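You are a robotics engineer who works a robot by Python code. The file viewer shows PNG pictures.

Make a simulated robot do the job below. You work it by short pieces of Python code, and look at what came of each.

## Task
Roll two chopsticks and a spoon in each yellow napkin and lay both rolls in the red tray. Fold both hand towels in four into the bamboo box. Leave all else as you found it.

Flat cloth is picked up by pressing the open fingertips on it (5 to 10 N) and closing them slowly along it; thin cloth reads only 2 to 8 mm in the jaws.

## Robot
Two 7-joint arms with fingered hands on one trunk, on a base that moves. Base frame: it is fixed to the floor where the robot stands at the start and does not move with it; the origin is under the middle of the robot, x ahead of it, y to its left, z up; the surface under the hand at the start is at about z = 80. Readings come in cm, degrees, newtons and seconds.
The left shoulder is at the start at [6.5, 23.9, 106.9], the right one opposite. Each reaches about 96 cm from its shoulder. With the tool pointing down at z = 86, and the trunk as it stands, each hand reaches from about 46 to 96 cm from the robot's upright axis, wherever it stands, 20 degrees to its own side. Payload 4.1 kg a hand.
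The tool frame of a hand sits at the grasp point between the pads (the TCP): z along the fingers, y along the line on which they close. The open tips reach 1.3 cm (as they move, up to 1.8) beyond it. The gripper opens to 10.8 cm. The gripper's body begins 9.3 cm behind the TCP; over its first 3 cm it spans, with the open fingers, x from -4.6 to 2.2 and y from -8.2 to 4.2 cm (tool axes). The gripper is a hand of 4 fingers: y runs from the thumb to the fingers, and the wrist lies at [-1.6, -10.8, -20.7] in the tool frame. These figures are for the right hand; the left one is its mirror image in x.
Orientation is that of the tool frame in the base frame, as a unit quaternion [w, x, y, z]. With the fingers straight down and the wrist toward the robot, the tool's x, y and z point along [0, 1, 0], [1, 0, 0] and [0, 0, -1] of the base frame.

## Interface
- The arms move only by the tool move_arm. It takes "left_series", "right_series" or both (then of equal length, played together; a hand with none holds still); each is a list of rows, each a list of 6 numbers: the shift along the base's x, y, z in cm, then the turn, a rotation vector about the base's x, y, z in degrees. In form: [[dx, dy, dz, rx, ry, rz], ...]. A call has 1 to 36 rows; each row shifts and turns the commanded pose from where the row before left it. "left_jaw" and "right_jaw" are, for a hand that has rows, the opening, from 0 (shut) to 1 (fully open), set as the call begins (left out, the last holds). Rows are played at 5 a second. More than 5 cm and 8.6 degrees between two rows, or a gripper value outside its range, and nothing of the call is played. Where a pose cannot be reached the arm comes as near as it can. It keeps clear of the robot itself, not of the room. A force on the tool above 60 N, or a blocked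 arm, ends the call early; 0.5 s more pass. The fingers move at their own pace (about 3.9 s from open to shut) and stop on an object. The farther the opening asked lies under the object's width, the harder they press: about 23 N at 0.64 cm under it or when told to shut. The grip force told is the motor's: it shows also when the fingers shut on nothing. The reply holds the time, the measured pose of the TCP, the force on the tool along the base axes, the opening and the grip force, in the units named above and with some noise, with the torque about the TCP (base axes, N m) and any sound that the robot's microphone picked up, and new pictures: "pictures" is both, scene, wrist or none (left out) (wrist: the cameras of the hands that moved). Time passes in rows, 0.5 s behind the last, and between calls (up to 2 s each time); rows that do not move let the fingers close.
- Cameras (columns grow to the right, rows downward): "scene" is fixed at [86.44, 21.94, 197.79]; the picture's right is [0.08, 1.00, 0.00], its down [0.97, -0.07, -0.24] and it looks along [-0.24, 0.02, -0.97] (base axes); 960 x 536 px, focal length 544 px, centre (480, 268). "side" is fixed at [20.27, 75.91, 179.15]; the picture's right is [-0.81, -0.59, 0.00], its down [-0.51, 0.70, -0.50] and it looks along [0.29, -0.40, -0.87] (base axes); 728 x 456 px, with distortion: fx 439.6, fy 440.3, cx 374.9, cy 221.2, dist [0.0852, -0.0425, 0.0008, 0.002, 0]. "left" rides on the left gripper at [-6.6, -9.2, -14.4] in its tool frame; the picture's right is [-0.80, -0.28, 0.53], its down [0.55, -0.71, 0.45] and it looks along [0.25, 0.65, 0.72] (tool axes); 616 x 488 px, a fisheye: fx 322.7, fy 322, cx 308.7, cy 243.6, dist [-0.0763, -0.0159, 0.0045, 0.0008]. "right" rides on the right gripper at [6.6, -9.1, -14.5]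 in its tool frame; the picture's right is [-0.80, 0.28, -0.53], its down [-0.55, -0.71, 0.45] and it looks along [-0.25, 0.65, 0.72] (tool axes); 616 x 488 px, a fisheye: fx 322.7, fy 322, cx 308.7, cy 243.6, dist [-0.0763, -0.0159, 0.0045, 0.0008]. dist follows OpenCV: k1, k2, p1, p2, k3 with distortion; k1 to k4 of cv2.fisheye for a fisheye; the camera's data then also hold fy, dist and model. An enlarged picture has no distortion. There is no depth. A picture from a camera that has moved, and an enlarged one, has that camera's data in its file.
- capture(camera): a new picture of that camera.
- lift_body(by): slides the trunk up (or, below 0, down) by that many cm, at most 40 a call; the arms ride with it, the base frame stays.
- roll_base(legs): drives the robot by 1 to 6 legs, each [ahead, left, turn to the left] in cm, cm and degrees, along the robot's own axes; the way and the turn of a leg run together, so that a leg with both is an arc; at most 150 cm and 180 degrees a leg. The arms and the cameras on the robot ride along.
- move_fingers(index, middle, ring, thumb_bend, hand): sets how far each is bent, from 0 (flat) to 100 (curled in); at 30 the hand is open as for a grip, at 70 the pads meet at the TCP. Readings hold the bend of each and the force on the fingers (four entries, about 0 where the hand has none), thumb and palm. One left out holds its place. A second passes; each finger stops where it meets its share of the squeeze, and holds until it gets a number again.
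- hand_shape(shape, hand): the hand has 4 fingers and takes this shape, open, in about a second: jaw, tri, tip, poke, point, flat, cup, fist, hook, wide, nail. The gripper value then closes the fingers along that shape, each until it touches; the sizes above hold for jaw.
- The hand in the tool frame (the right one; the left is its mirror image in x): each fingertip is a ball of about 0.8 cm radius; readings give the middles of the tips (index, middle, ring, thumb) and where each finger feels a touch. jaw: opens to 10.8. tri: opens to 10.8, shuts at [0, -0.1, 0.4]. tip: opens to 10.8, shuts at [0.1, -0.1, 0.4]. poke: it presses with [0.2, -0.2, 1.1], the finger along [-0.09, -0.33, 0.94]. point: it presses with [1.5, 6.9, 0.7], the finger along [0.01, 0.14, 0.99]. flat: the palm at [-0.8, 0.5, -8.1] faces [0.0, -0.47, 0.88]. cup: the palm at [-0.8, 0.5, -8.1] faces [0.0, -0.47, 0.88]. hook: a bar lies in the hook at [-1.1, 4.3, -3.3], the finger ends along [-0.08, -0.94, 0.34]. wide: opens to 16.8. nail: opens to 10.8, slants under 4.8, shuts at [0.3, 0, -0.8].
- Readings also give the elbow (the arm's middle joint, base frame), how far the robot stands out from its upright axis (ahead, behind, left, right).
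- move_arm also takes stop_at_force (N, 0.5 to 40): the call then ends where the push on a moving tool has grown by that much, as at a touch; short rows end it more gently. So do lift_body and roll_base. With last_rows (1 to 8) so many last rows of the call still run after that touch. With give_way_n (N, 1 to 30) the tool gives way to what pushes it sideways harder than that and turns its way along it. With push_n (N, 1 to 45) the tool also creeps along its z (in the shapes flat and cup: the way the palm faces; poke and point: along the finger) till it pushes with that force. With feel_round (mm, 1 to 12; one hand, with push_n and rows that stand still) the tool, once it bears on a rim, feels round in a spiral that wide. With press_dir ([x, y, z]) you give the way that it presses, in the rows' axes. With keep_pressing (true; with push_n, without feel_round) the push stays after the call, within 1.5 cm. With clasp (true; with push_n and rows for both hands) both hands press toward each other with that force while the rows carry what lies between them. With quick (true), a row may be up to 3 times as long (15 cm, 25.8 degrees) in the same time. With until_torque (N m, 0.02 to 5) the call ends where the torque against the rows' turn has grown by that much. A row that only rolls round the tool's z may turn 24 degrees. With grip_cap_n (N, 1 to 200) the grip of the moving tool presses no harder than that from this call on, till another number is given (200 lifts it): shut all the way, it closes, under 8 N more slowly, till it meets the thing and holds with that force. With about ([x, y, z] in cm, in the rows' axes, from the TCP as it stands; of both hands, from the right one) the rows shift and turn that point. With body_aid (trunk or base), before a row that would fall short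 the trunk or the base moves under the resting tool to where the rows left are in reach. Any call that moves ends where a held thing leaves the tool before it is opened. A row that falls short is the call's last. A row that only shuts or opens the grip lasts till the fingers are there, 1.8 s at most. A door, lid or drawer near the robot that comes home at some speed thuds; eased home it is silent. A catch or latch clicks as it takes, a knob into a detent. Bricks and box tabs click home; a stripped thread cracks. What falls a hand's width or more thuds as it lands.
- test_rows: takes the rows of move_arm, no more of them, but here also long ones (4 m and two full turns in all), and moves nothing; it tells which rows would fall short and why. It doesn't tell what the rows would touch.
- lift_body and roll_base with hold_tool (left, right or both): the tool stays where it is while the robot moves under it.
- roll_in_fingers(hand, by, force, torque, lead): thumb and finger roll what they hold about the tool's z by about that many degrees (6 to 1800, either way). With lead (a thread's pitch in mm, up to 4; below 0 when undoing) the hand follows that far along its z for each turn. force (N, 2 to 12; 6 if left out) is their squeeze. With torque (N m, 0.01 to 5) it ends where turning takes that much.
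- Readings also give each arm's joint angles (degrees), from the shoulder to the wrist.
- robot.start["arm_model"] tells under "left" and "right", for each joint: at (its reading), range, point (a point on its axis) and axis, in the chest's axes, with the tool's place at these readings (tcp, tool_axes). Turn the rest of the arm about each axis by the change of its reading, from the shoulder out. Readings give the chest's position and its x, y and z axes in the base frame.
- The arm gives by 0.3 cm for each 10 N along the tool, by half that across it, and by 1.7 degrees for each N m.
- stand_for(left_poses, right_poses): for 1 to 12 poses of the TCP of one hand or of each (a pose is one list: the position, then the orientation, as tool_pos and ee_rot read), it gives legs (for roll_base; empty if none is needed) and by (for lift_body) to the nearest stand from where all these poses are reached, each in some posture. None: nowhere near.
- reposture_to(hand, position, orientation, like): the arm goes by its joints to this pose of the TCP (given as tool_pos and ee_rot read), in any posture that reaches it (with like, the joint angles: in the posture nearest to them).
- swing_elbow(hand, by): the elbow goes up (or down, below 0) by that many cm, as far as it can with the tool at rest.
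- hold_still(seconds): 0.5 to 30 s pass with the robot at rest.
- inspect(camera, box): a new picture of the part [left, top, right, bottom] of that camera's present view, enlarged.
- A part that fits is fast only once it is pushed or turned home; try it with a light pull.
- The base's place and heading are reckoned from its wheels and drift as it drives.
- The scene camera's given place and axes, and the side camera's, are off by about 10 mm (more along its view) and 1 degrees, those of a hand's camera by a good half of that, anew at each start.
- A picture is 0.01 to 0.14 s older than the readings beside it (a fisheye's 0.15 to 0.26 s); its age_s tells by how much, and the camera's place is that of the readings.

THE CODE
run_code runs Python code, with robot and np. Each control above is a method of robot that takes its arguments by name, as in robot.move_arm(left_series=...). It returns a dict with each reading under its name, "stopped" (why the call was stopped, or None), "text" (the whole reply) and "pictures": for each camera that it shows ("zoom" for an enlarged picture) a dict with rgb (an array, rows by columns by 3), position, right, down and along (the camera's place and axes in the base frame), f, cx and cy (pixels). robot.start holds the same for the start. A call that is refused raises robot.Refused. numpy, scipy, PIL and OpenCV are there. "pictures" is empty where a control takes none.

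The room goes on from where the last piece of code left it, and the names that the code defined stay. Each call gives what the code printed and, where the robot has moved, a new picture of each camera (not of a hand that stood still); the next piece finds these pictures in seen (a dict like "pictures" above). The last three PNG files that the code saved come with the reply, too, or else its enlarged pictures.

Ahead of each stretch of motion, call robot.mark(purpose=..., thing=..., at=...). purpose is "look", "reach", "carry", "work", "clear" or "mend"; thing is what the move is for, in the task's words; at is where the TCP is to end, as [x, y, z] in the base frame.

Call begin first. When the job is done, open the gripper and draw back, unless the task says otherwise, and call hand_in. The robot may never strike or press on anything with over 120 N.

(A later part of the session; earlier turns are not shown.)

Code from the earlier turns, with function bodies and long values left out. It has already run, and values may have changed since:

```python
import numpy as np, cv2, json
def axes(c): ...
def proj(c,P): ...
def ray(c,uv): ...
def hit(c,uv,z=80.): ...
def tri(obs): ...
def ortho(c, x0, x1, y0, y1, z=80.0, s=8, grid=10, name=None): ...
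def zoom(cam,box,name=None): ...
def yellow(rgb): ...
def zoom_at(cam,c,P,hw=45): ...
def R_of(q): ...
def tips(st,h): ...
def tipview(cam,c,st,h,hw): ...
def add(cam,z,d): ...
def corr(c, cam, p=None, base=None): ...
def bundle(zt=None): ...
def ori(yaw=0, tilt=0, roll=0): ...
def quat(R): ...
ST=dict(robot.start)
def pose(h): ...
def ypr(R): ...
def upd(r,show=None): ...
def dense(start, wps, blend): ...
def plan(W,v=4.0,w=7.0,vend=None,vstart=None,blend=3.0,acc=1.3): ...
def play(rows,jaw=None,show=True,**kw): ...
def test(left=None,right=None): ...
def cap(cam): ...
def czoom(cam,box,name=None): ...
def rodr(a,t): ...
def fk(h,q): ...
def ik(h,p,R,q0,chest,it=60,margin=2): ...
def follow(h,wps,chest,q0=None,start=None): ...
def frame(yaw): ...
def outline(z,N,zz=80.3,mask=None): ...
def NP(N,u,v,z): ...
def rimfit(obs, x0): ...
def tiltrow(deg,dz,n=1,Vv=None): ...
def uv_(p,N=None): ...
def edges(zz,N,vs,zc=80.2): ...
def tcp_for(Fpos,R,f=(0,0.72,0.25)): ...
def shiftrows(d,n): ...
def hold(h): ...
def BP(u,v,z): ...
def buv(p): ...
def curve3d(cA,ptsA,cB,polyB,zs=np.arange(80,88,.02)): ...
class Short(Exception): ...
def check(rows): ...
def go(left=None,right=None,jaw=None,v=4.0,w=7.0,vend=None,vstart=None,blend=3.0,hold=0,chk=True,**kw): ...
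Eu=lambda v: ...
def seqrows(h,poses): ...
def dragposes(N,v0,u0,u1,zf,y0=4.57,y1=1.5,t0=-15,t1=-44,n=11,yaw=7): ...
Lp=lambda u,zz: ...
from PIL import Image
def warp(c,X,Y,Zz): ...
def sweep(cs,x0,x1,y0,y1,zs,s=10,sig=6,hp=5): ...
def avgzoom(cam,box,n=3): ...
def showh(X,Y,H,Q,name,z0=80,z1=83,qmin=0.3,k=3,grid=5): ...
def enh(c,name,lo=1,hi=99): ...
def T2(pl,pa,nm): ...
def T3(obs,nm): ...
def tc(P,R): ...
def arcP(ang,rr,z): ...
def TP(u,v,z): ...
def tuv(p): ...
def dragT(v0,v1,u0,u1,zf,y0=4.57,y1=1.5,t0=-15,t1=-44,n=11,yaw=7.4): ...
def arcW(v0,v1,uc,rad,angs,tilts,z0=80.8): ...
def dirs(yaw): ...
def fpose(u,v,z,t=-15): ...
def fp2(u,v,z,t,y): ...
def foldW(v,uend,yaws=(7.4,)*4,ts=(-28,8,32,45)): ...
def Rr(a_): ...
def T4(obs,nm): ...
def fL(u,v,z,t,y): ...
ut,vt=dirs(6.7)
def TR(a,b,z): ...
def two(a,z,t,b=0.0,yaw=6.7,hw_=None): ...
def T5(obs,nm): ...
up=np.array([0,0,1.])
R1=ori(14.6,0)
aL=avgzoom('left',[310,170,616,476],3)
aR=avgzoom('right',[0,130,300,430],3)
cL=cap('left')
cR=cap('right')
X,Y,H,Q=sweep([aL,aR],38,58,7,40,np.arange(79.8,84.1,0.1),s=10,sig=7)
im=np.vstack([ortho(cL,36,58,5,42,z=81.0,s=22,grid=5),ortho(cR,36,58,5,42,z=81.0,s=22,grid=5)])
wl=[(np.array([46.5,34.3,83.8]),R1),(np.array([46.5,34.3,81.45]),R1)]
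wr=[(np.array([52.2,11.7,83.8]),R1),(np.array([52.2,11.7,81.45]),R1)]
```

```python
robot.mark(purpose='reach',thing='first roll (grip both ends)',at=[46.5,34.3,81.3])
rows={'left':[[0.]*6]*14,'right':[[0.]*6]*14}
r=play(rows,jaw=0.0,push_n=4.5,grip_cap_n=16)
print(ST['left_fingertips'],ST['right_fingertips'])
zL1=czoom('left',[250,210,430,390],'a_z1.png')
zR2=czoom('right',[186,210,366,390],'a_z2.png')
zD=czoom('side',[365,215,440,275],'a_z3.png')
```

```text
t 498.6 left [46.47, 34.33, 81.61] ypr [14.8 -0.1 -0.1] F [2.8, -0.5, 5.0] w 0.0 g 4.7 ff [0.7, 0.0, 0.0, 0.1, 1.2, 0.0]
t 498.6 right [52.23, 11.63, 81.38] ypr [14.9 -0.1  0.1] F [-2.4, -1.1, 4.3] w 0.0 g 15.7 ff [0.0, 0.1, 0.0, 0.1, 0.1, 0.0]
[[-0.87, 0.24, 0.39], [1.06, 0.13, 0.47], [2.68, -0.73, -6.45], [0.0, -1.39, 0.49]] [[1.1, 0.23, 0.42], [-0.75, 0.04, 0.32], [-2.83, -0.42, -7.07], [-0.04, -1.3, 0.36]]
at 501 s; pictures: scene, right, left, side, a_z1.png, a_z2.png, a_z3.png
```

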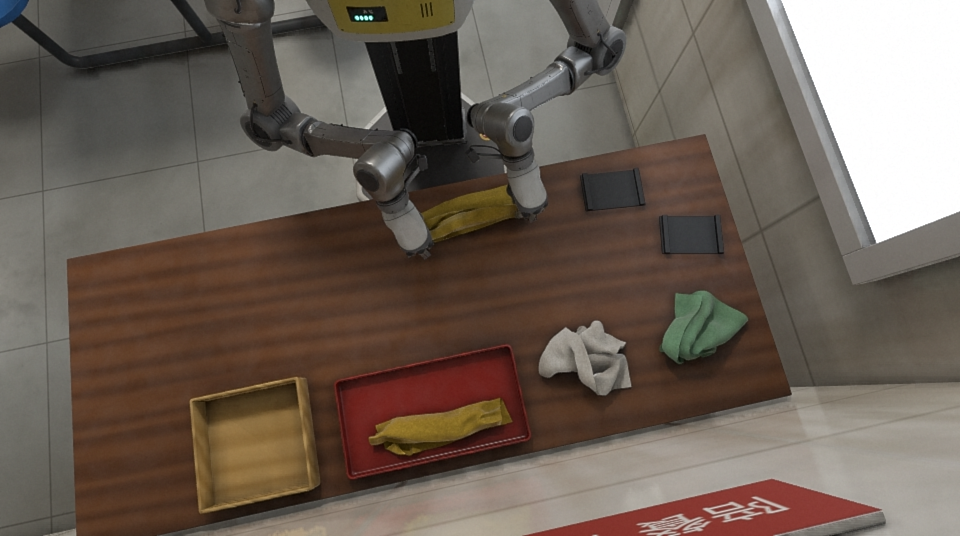

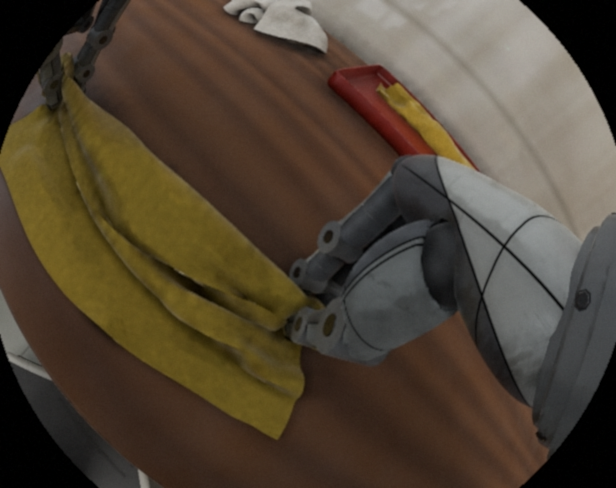

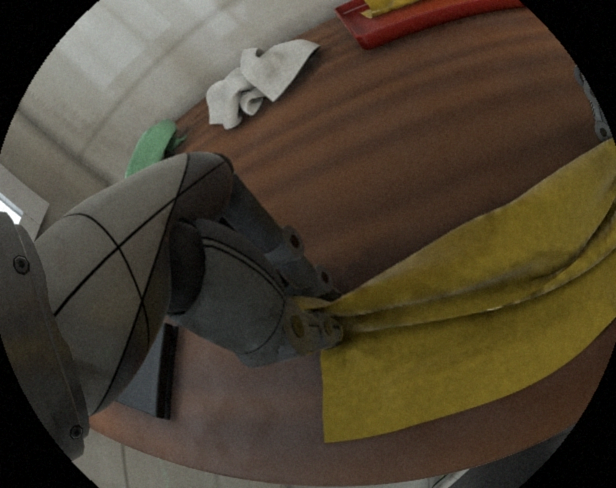

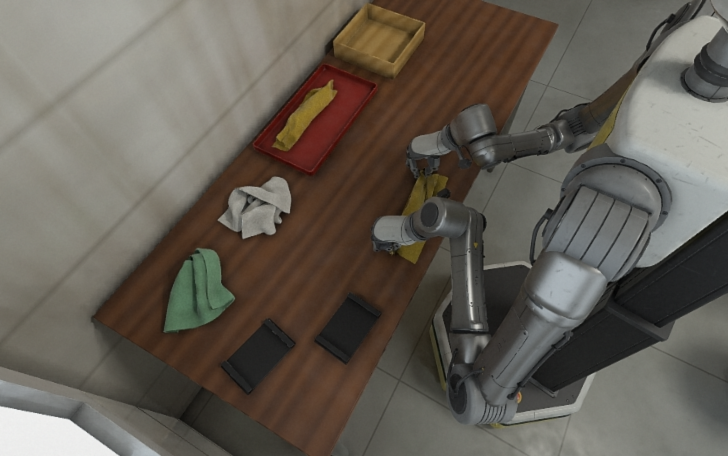

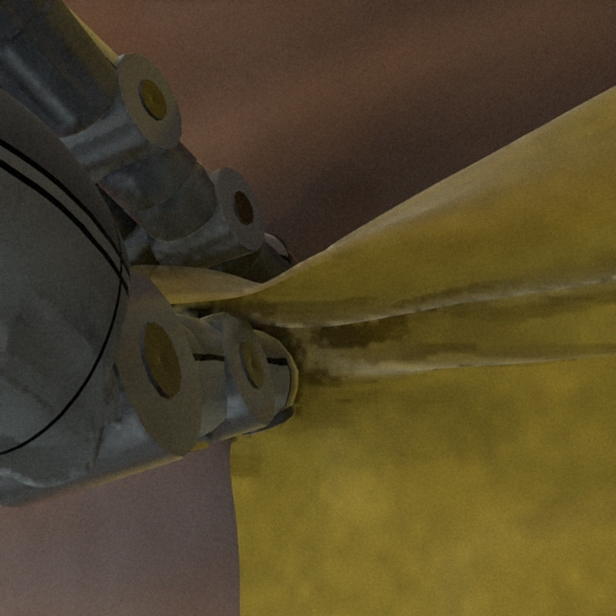

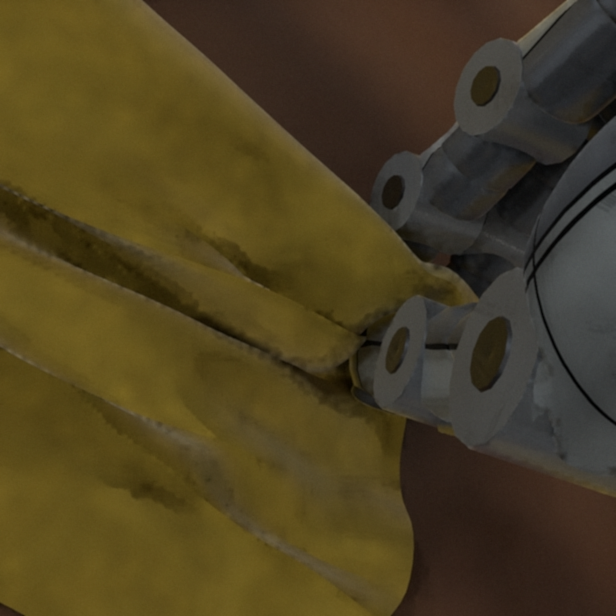

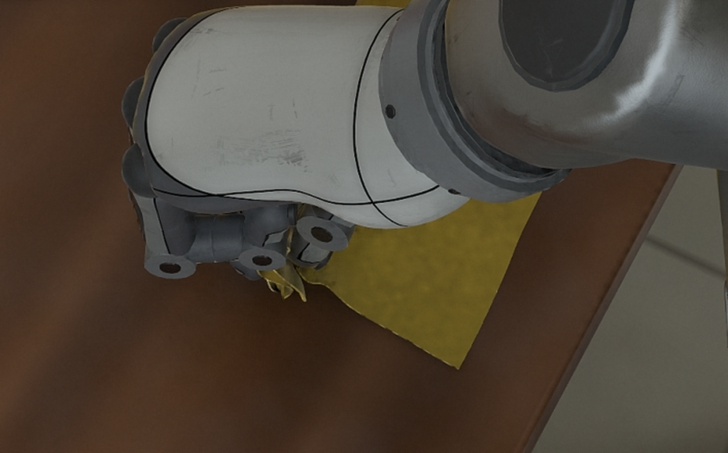

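```python
zL1=czoom('left',[440,260,560,360],'a_z1.png')
zR2=czoom('right',[130,220,250,340],'a_z2.png')
zS=czoom('scene',[410,175,540,255],'a_z3.png')
```

```text
at 501 s; pictures: a_z1.png, a_z2.png, a_z3.png
```

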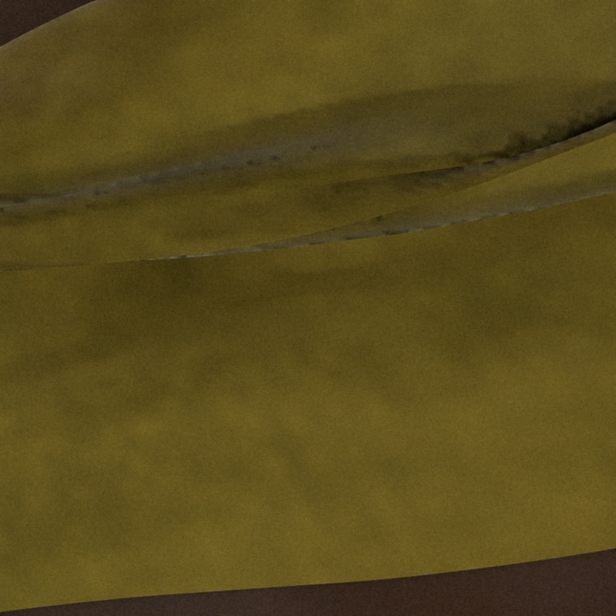

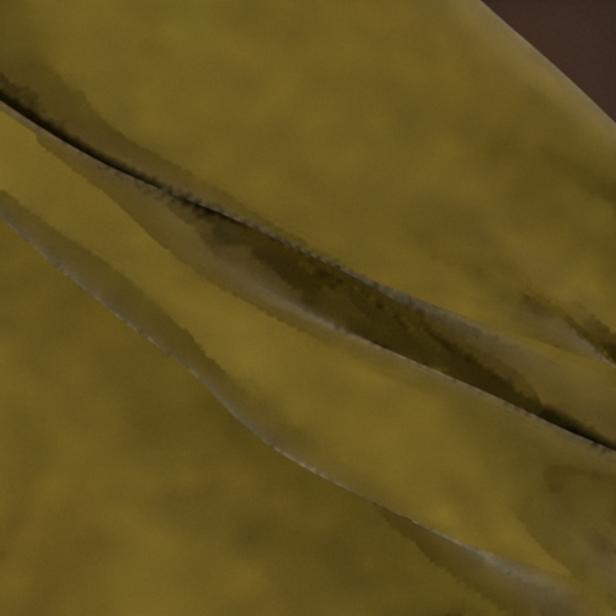

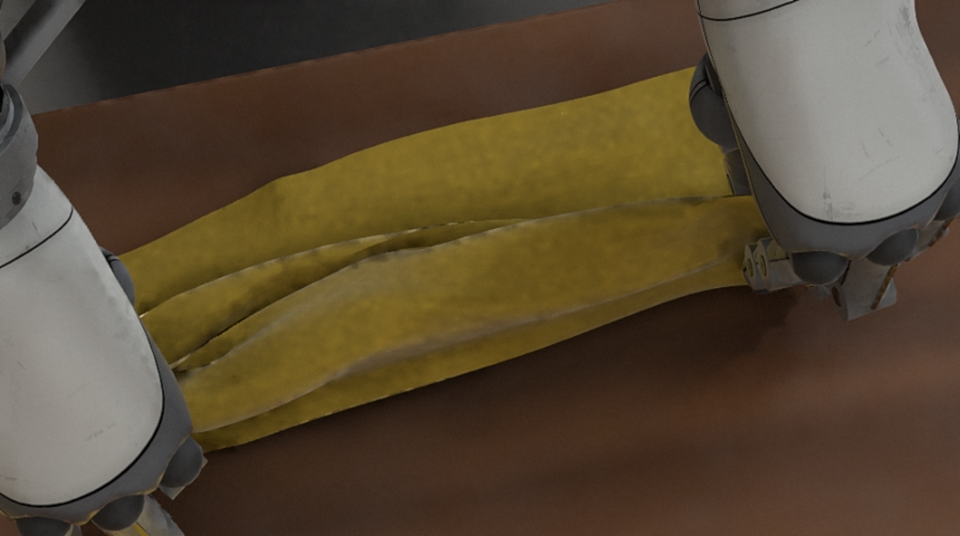

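```python
pl,Rl_=pose('left'); pr,Rr_=pose('right'); u1,v1=dirs(14.6)
wl=[(pl+up*1.4,R1),(pl+up*4.5+u1*2,R1)]
wr=[(pr+up*1.6,R1),(pr+up*4.7+u1*2,R1)]
robot.mark(purpose='carry',thing='first roll',at=[float(x) for x in wl[-1][0]])
r=go(left=wl,right=wr,v=0.9,vstart=0.3,vend=0.5,blend=1.5)
zS=czoom('scene',[410,175,540,255],'a_z3.png')
```

```text
t 503.1 left [48.41, 34.82, 86.03] ypr [14.2 -0.1 -0.1] F [1.8, 0.2, 0.6] w 0.0 g 4.9 ff [0.4, 0.1, 0.1, 0.1, 0.5, 0.0]
t 503.1 right [54.13, 12.14, 85.85] ypr [14.4  0.   0. ] F [-1.3, -0.5, 0.7] w 0.0 g 15.7 ff [0.0, 0.0, 0.0, 0.0, 0.0, 0.1]
at 503 s; pictures: scene, right, left, side, a_z3.png
```

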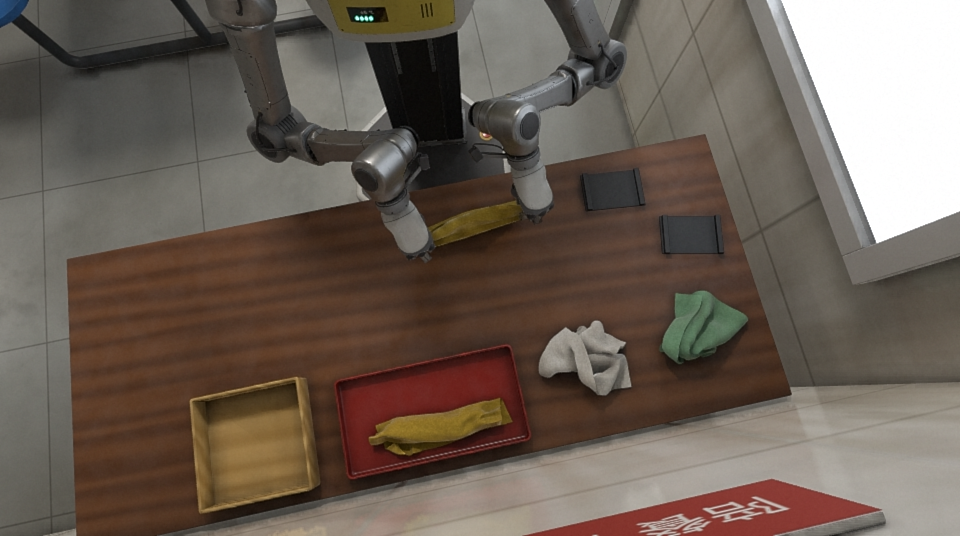

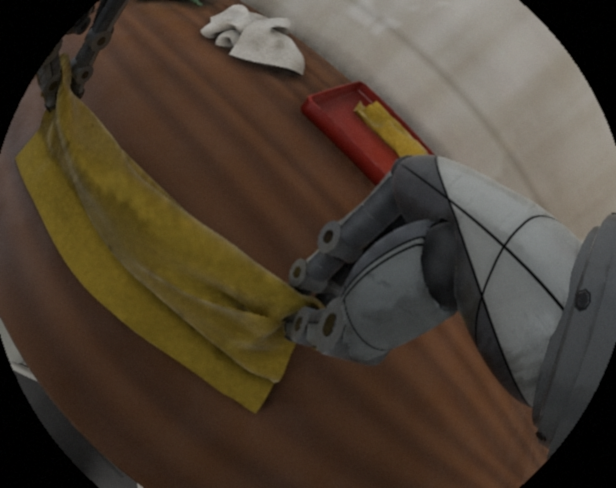

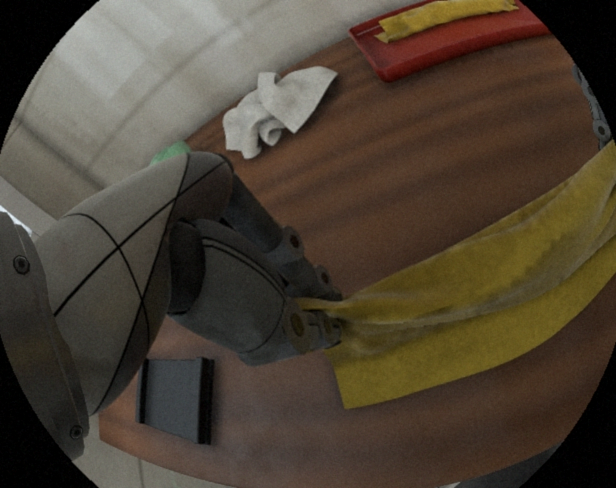

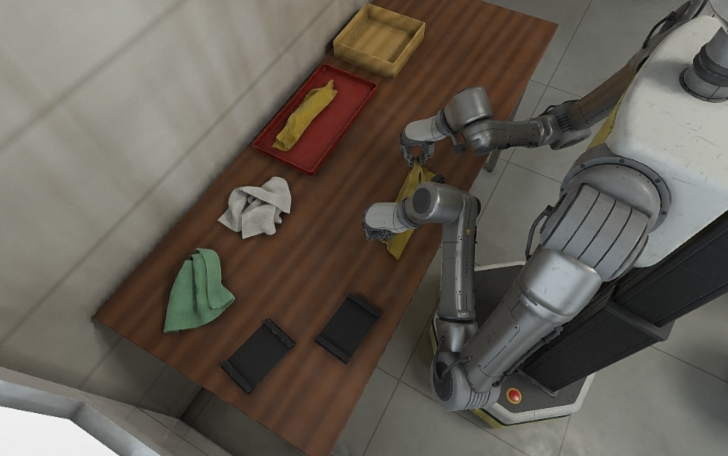

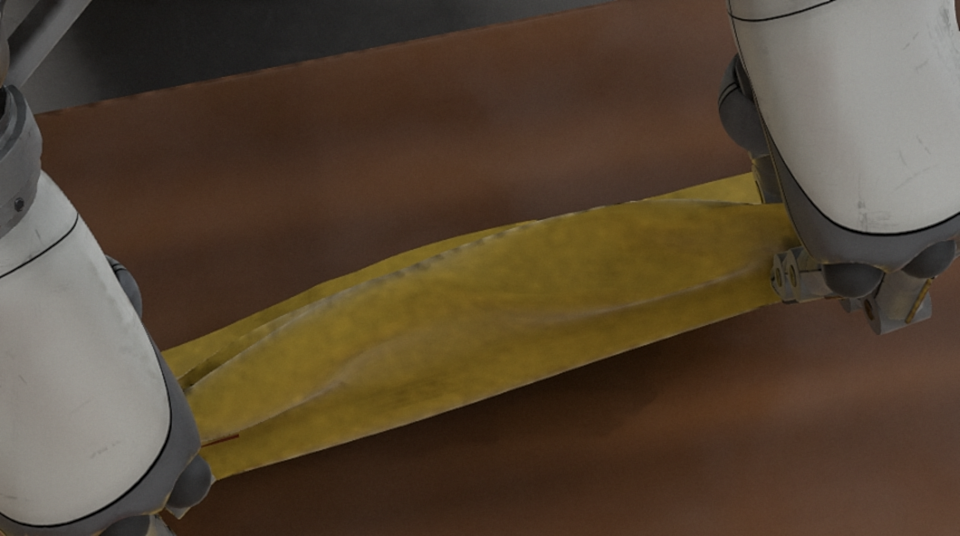

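```python
zS=czoom('scene',[425,225,465,255],'a_z1.png')
zD=czoom('side',[395,150,440,195],'a_z2.png')
zR=czoom('right',[220,240,340,360],'a_z3.png')
```

```text
at 503 s; pictures: a_z1.png, a_z2.png, a_z3.png
```

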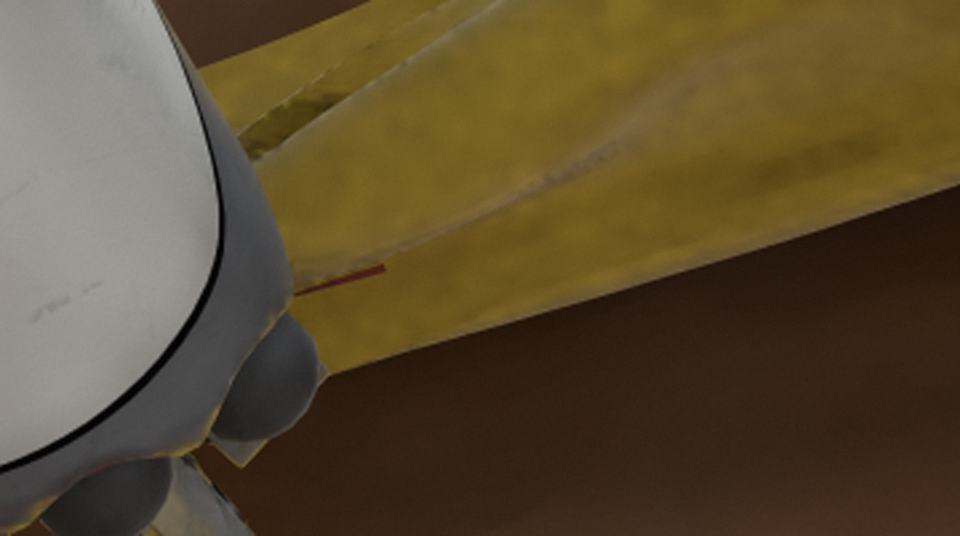

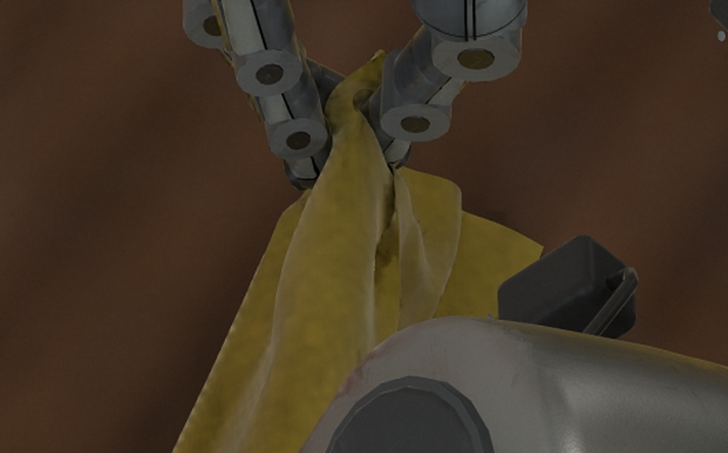

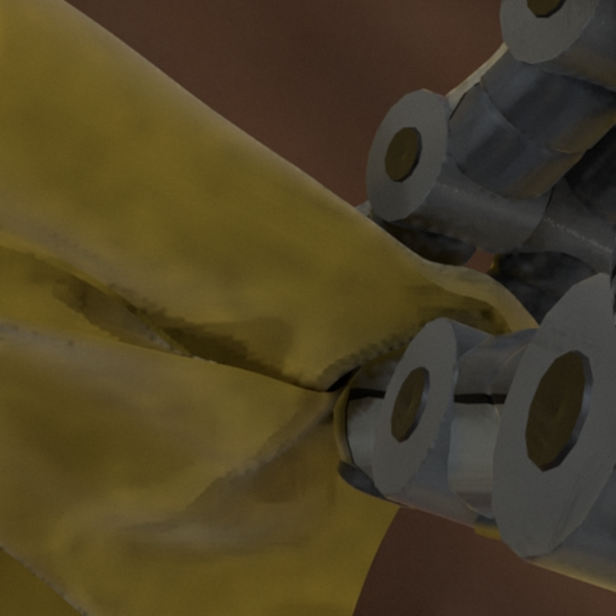

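```python
pl,Rl_=pose('left'); pr,Rr_=pose('right'); hw=np.linalg.norm((pl-pr)[:2])/2; print(hw)
mid=np.array([62.0,20.0,93.0]); R3=ori(12,-4); v3=dirs(12)[1]
wl=[(mid+v3*hw,R3)]; wr=[(mid-v3*hw,R3)]
robot.mark(purpose='carry',thing='first roll',at=[float(x) for x in wl[-1][0]])
r=go(left=wl,right=wr,v=1.6,vstart=0.5,vend=0.5)
zS=czoom('scene',[390,225,540,315],'a_z1.png')
zD=czoom('side',[320,130,430,260],'a_z2.png')
```

```text
11.695092988086927
t 505.9 left [59.63, 31.43, 92.98] ypr [12.1 -3.8 -0.1] F [1.0, -0.8, 0.3] w 0.0 g 7.5 ff [0.0, 0.0, 0.0, 0.1, 0.0, 0.0]
t 505.9 right [64.45, 8.58, 93.08] ypr [12.3 -4.2 -0. ] F [-0.1, 1.1, -0.9] w 0.0 g 15.7 ff [0.1, 0.0, 0.0, 0.1, 0.0, 0.1]
at 507 s; pictures: scene, right, left, side, a_z1.png, a_z2.png
```

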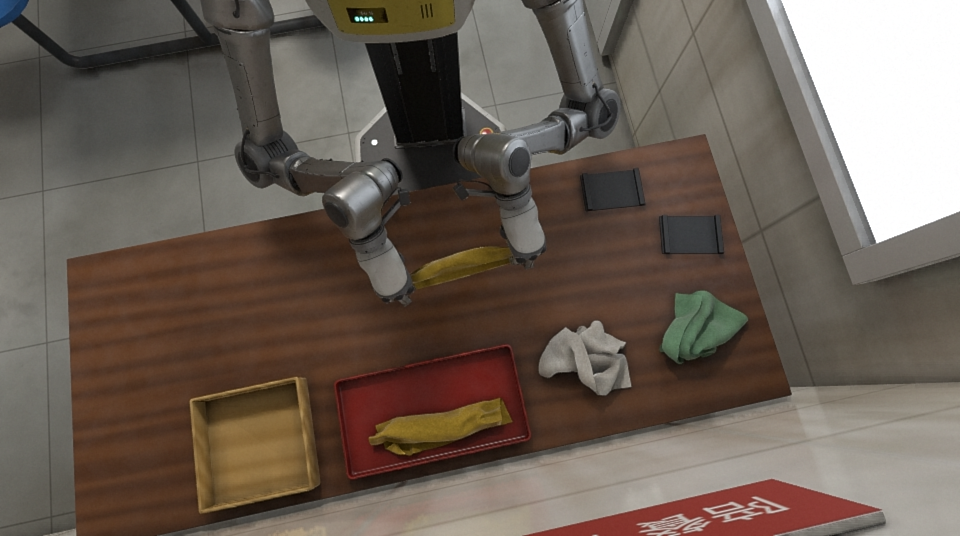

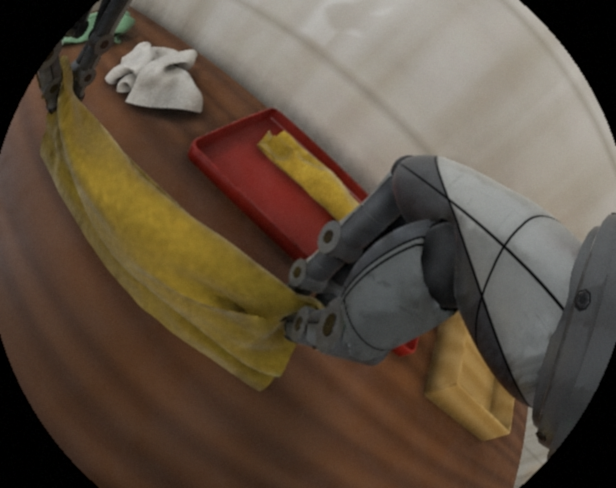

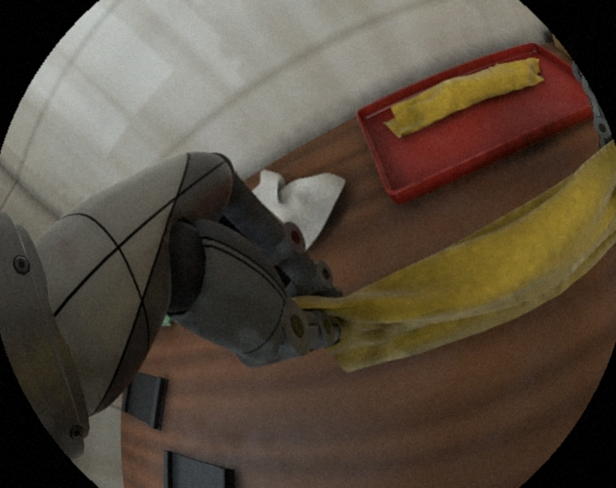

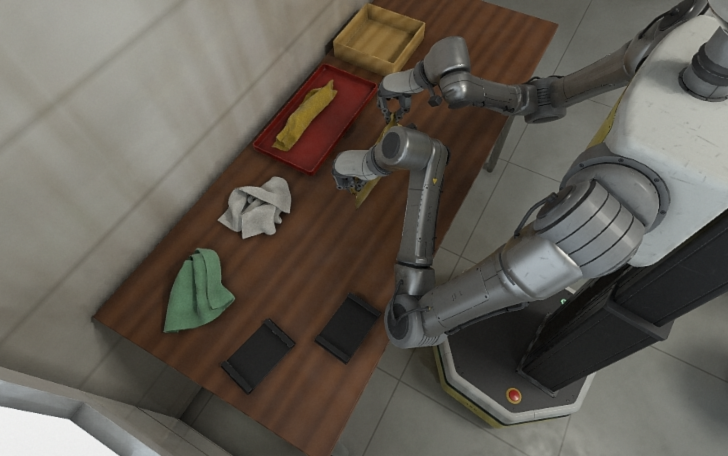

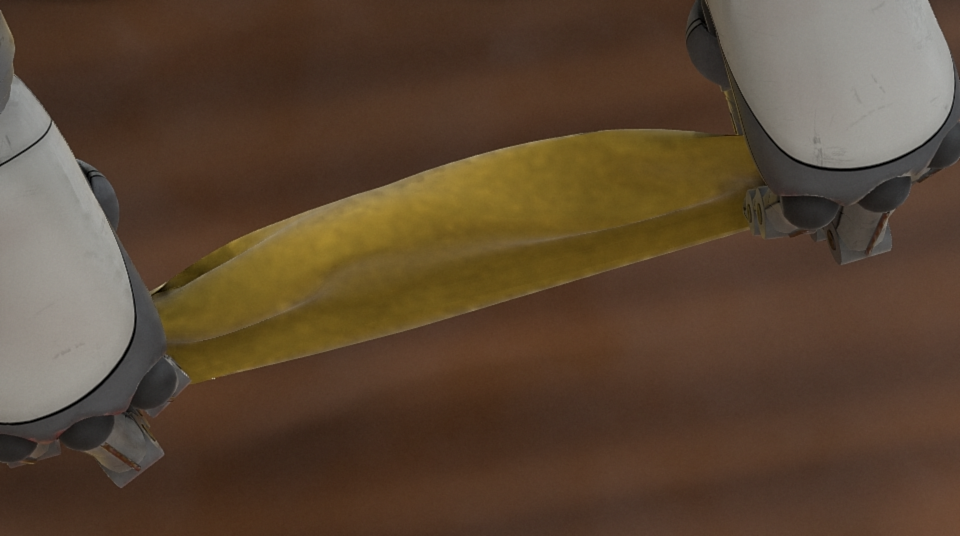

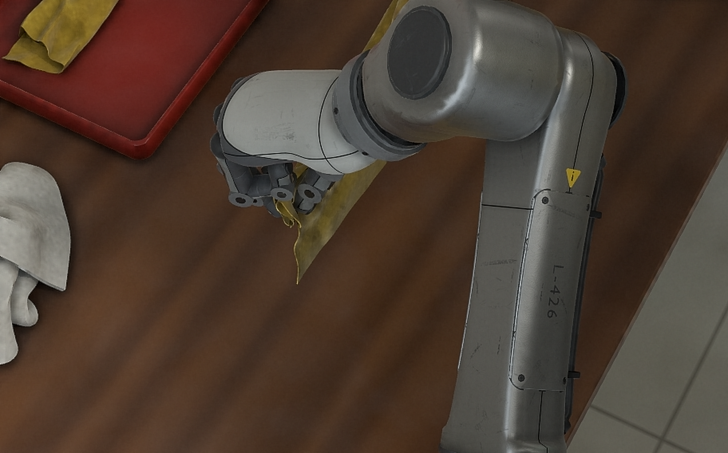

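```python
cL=cap('left'); cR=cap('right')
P=T3([(cL,(346,372)),(cR,(41,150)),(zD,(297,283))],'left corner'); print(P-hold('left'))
W=[two(-12,94,-8,b=2.5,yaw=8),two(-1,93.5,-12),two(2.0,90.6,-15)]
robot.mark(purpose='carry',thing='first roll',at=[float(x) for x in W[-1][0][0]])
r=go(left=[w[0] for w in W],right=[w[1] for w in W],v=2.3,vstart=0.6,vend=0.5,blend=4)
zD=czoom('side',[245,70,355,180],'a_z1.png')
```

```text
left corner [57.57 33.13 85.73] [0.17, 0.15, 0.08]
[-1.70983028  1.82811569 -6.82459721]
t 510.3 left [88.93, 23.93, 91.09] ypr [  6.6 -14.7   0.3] F [3.0, 0.0, 0.7] w 0.0 g 7.4 ff [0.0, 0.1, 0.0, 0.1, 0.0, 0.0]
t 510.3 right [91.57, 0.67, 91.0] ypr [  6.8 -15.   -0.1] F [-3.6, -0.1, 1.3] w 0.0 g 15.8 ff [0.0, 0.0, 0.1, 0.0, 0.0, 0.0]
at 511 s; pictures: scene, right, left, side, a_z1.png
```

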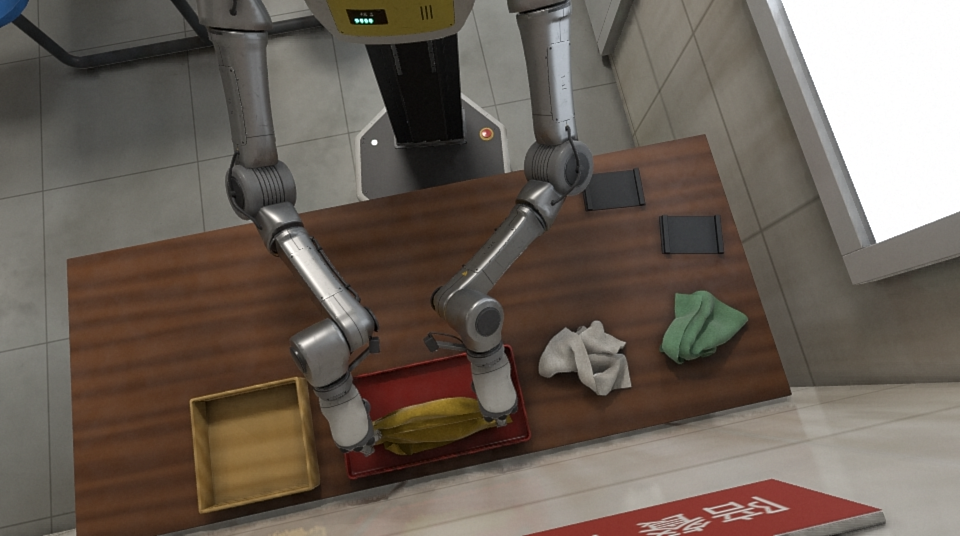

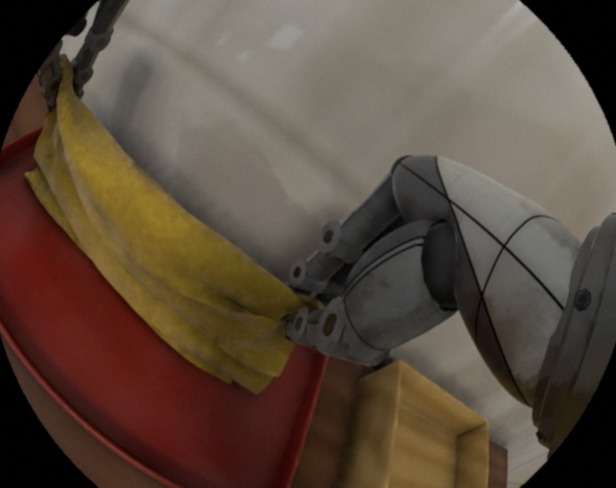

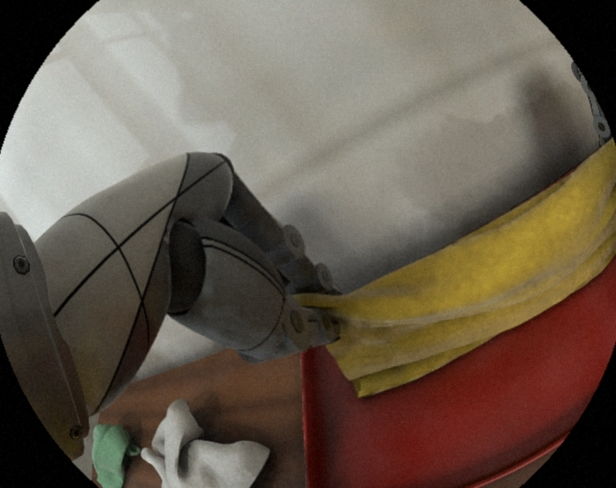

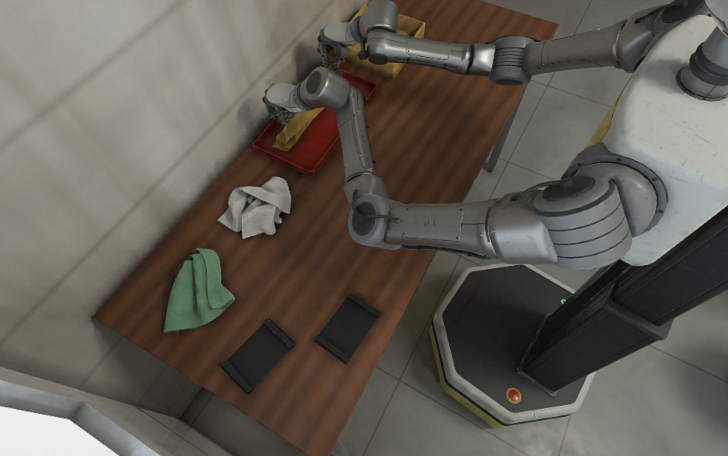

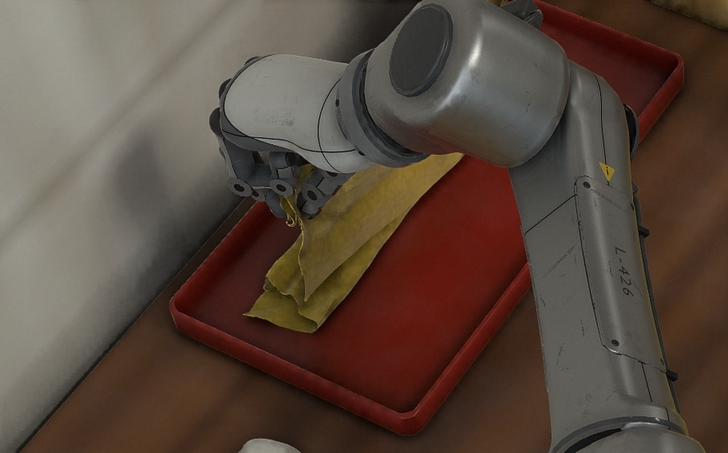

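```python
W=[two(1.7,88.6,-15),two(0.0,87.1,-15),two(-3.2,85.4,-12)]
robot.mark(purpose='carry',thing='first roll (lay it in the tray on its flap)',at=[float(x) for x in two(-4,82.2,-3)[0][0]])
r=go(left=[w[0] for w in W],right=[w[1] for w in W],v=0.9,vstart=0.5,vend=0.5,blend=1.5)
zD=czoom('side',[245,70,355,180],'a_z1.png')
zS=czoom('scene',[340,360,540,470],'a_z2.png')
```

```text
t 513.9 left [83.76, 23.4, 85.87] ypr [  6.8 -12.3  -0. ] F [1.1, -0.3, 2.2] w 0.0 g 7.3 ff [0.0, 0.0, 0.0, 0.0, 0.0, 0.0]
t 513.9 right [86.46, 0.28, 85.87] ypr [  6.6 -11.9   0.1] F [-0.8, -1.4, 0.8] w 0.0 g 16.1 ff [0.0, 0.0, 0.0, 0.0, 0.1, 0.1]
at 514 s; pictures: scene, right, left, side, a_z1.png, a_z2.png
```

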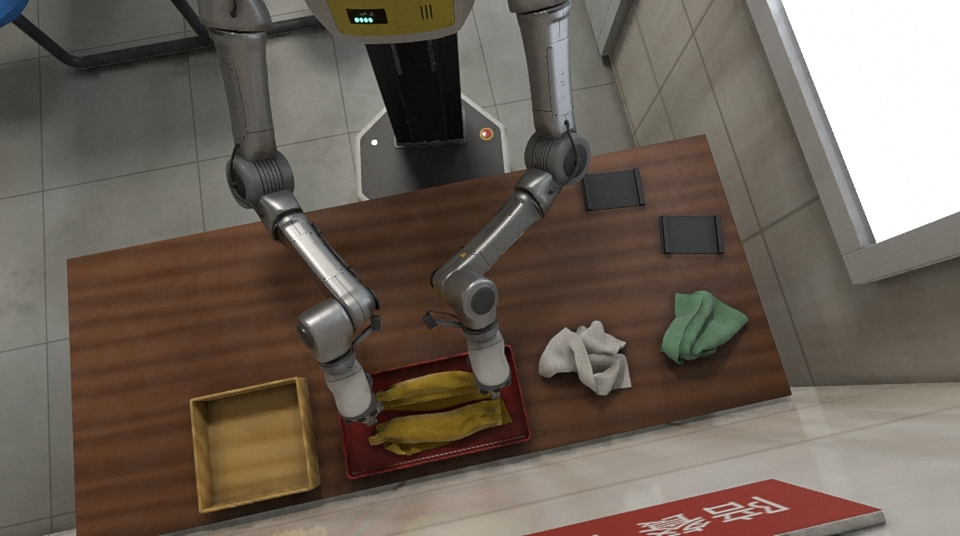

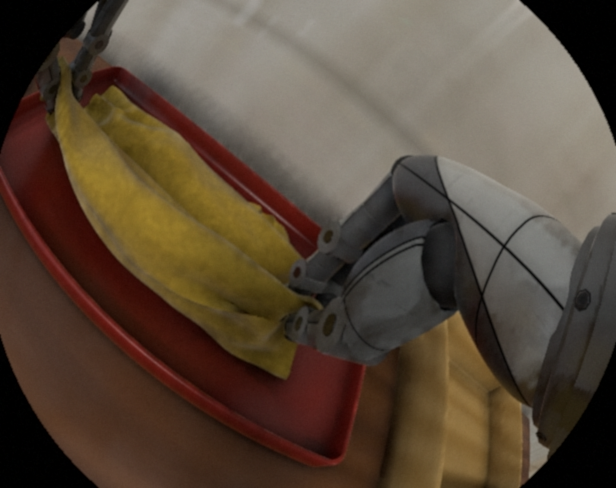

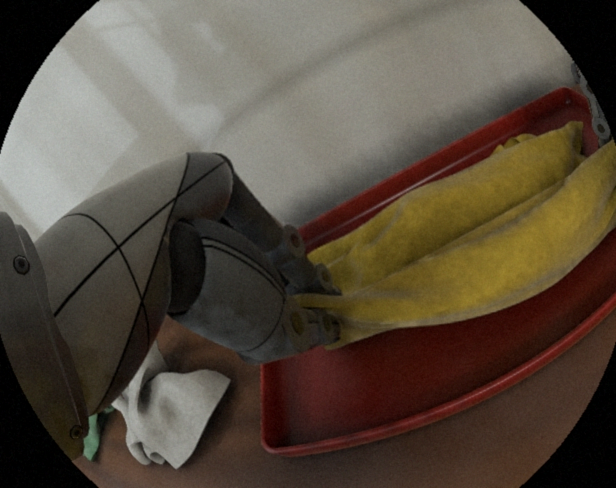

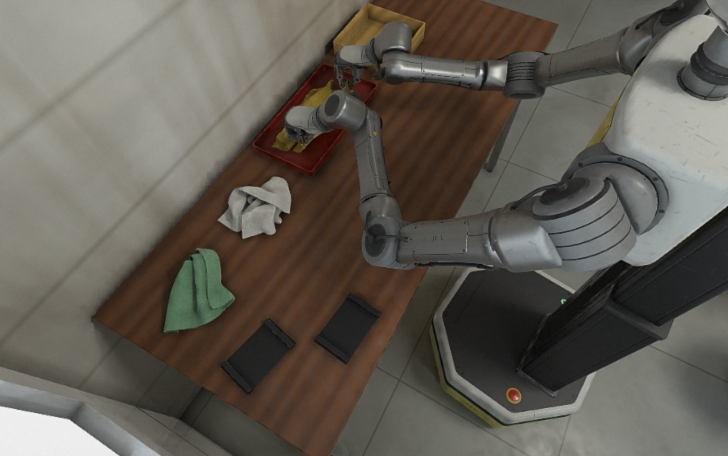

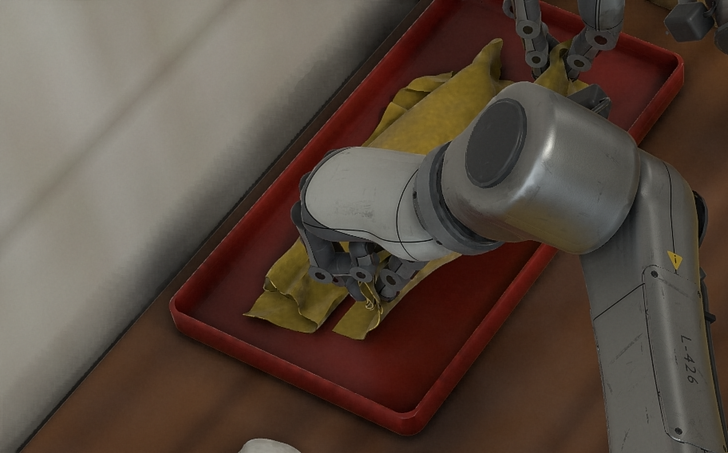

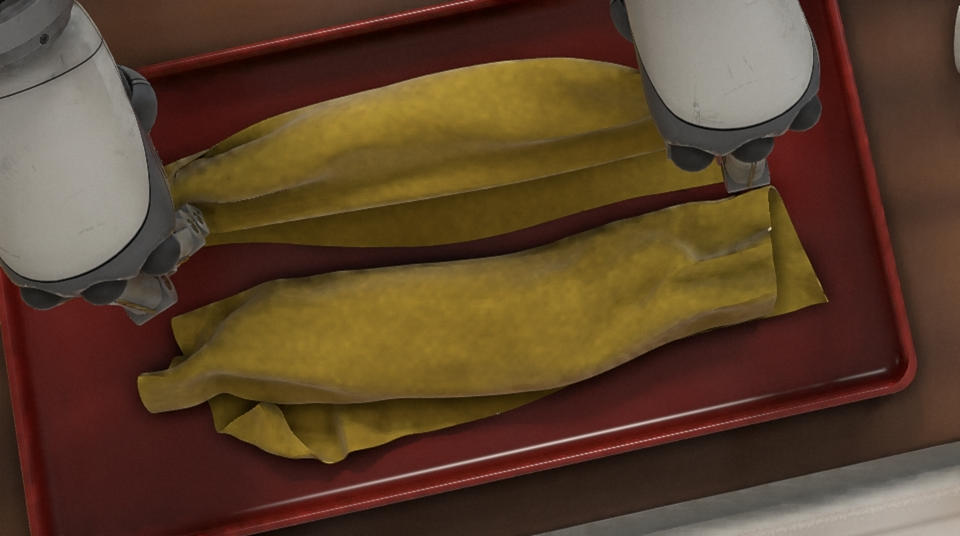

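```python
W=[two(-3.2,84.0,-8),two(-2.5,82.3,0)]
r=go(left=[w[0] for w in W],right=[w[1] for w in W],v=0.8,w=3,vstart=0.5,vend=0.35,blend=1.2,stop_at_force=8)
zD=czoom('side',[245,70,355,180],'a_z1.png')
zS=czoom('scene',[340,360,540,470],'a_z2.png')
```

```text
t 515.8 left [84.52, 23.47, 82.74] ypr [ 6.4 -0.  -0.2] F [2.9, -0.2, 0.4] w 0.0 g 7.2 ff [0.1, 0.0, 0.1, 0.0, 0.0, 0.0]
t 515.8 right [87.29, 0.26, 82.77] ypr [ 6.7 -0.  -0.2] F [-1.5, -1.9, 3.0] w 0.0 g 16.2 ff [0.1, 0.0, 0.0, 0.0, 0.0, 0.0]
at 516 s; pictures: scene, right, left, side, a_z1.png, a_z2.png
```

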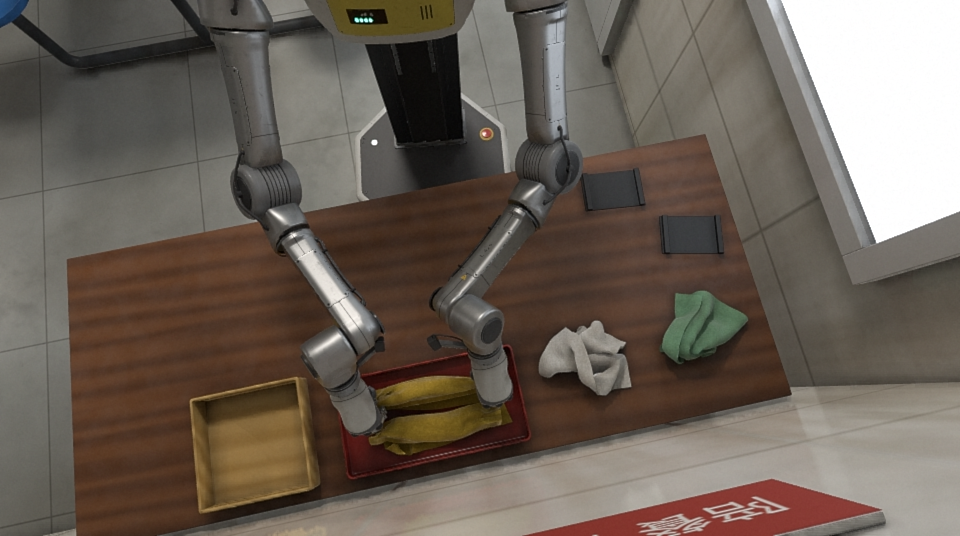

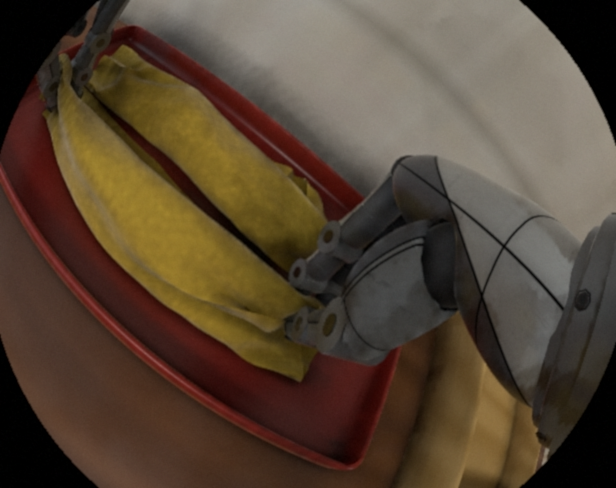

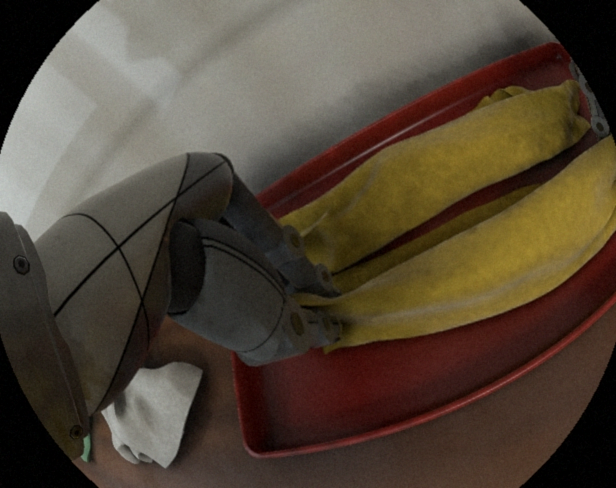

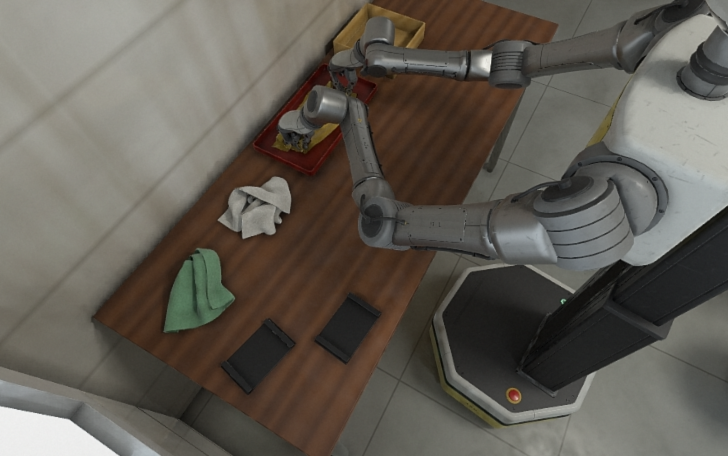

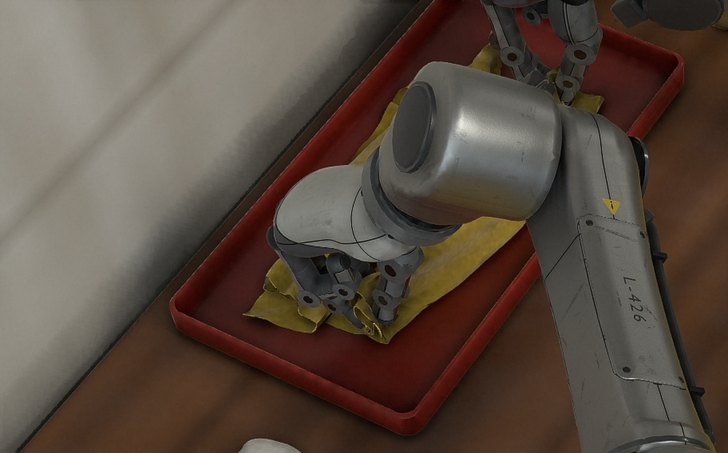

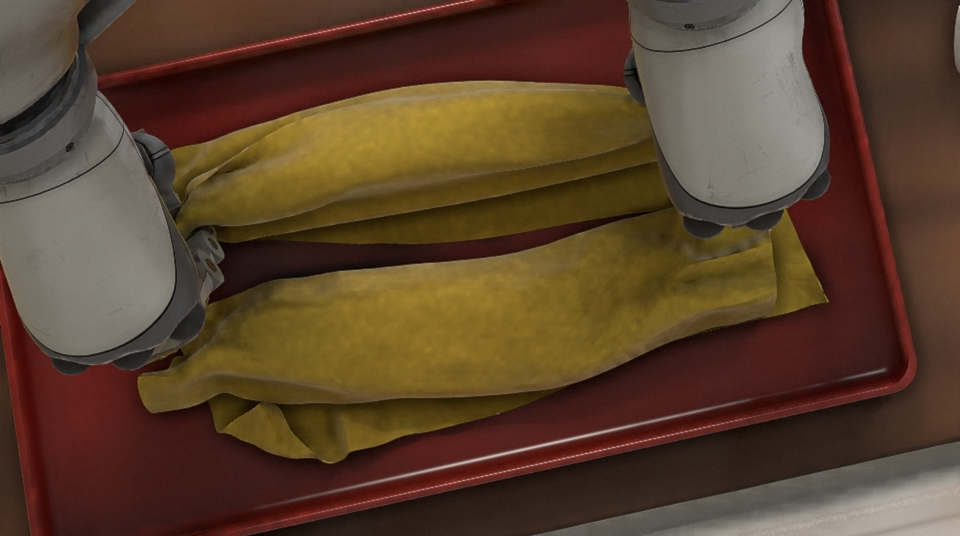

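```python
pl,Rl_=pose('left'); pr,Rr_=pose('right')
robot.mark(purpose='clear',thing='first roll',at=[float(x) for x in pl+[-5,0,10]])
wl=[(pl+up*4.5+vt*0.3,Rl_),(pl+up*10-ut*5,Rl_)]; wr=[(pr+up*4.5-vt*0.3,Rr_),(pr+up*10-ut*5,Rr_)]
rows=plan({'left':wl,'right':wr},v=2.0,vstart=0.4,vend=1.0,blend=2)
for h in rows: rows[h]=[[0,0,-0.1,0,0,0]]*3+[[0.]*6]*3+rows[h]
r=play(rows,jaw=0.28)
zS=czoom('scene',[340,360,540,470],'a_z2.png')
zW=czoom('scene',[520,280,760,410],'a_z1.png')
zD=czoom('side',[150,165,310,345],'a_z3.png')
```

```text
t 519.0 left [79.57, 22.93, 92.4] ypr [ 6.4 -0.2 -0.1] F [1.3, 1.5, -0.2] w 3.07 g 0.1 ff [0.0, 0.0, 0.0, 0.1, 0.0, 0.1]
t 519.0 right [82.31, -0.37, 92.48] ypr [ 6.6 -0.3  0. ] F [-0.7, -0.7, -0.4] w 3.13 g 0.3 ff [0.0, 0.0, 0.1, 0.1, 0.1, 0.0]
at 519 s; pictures: scene, right, left, side, a_z2.png, a_z1.png, a_z3.png
```

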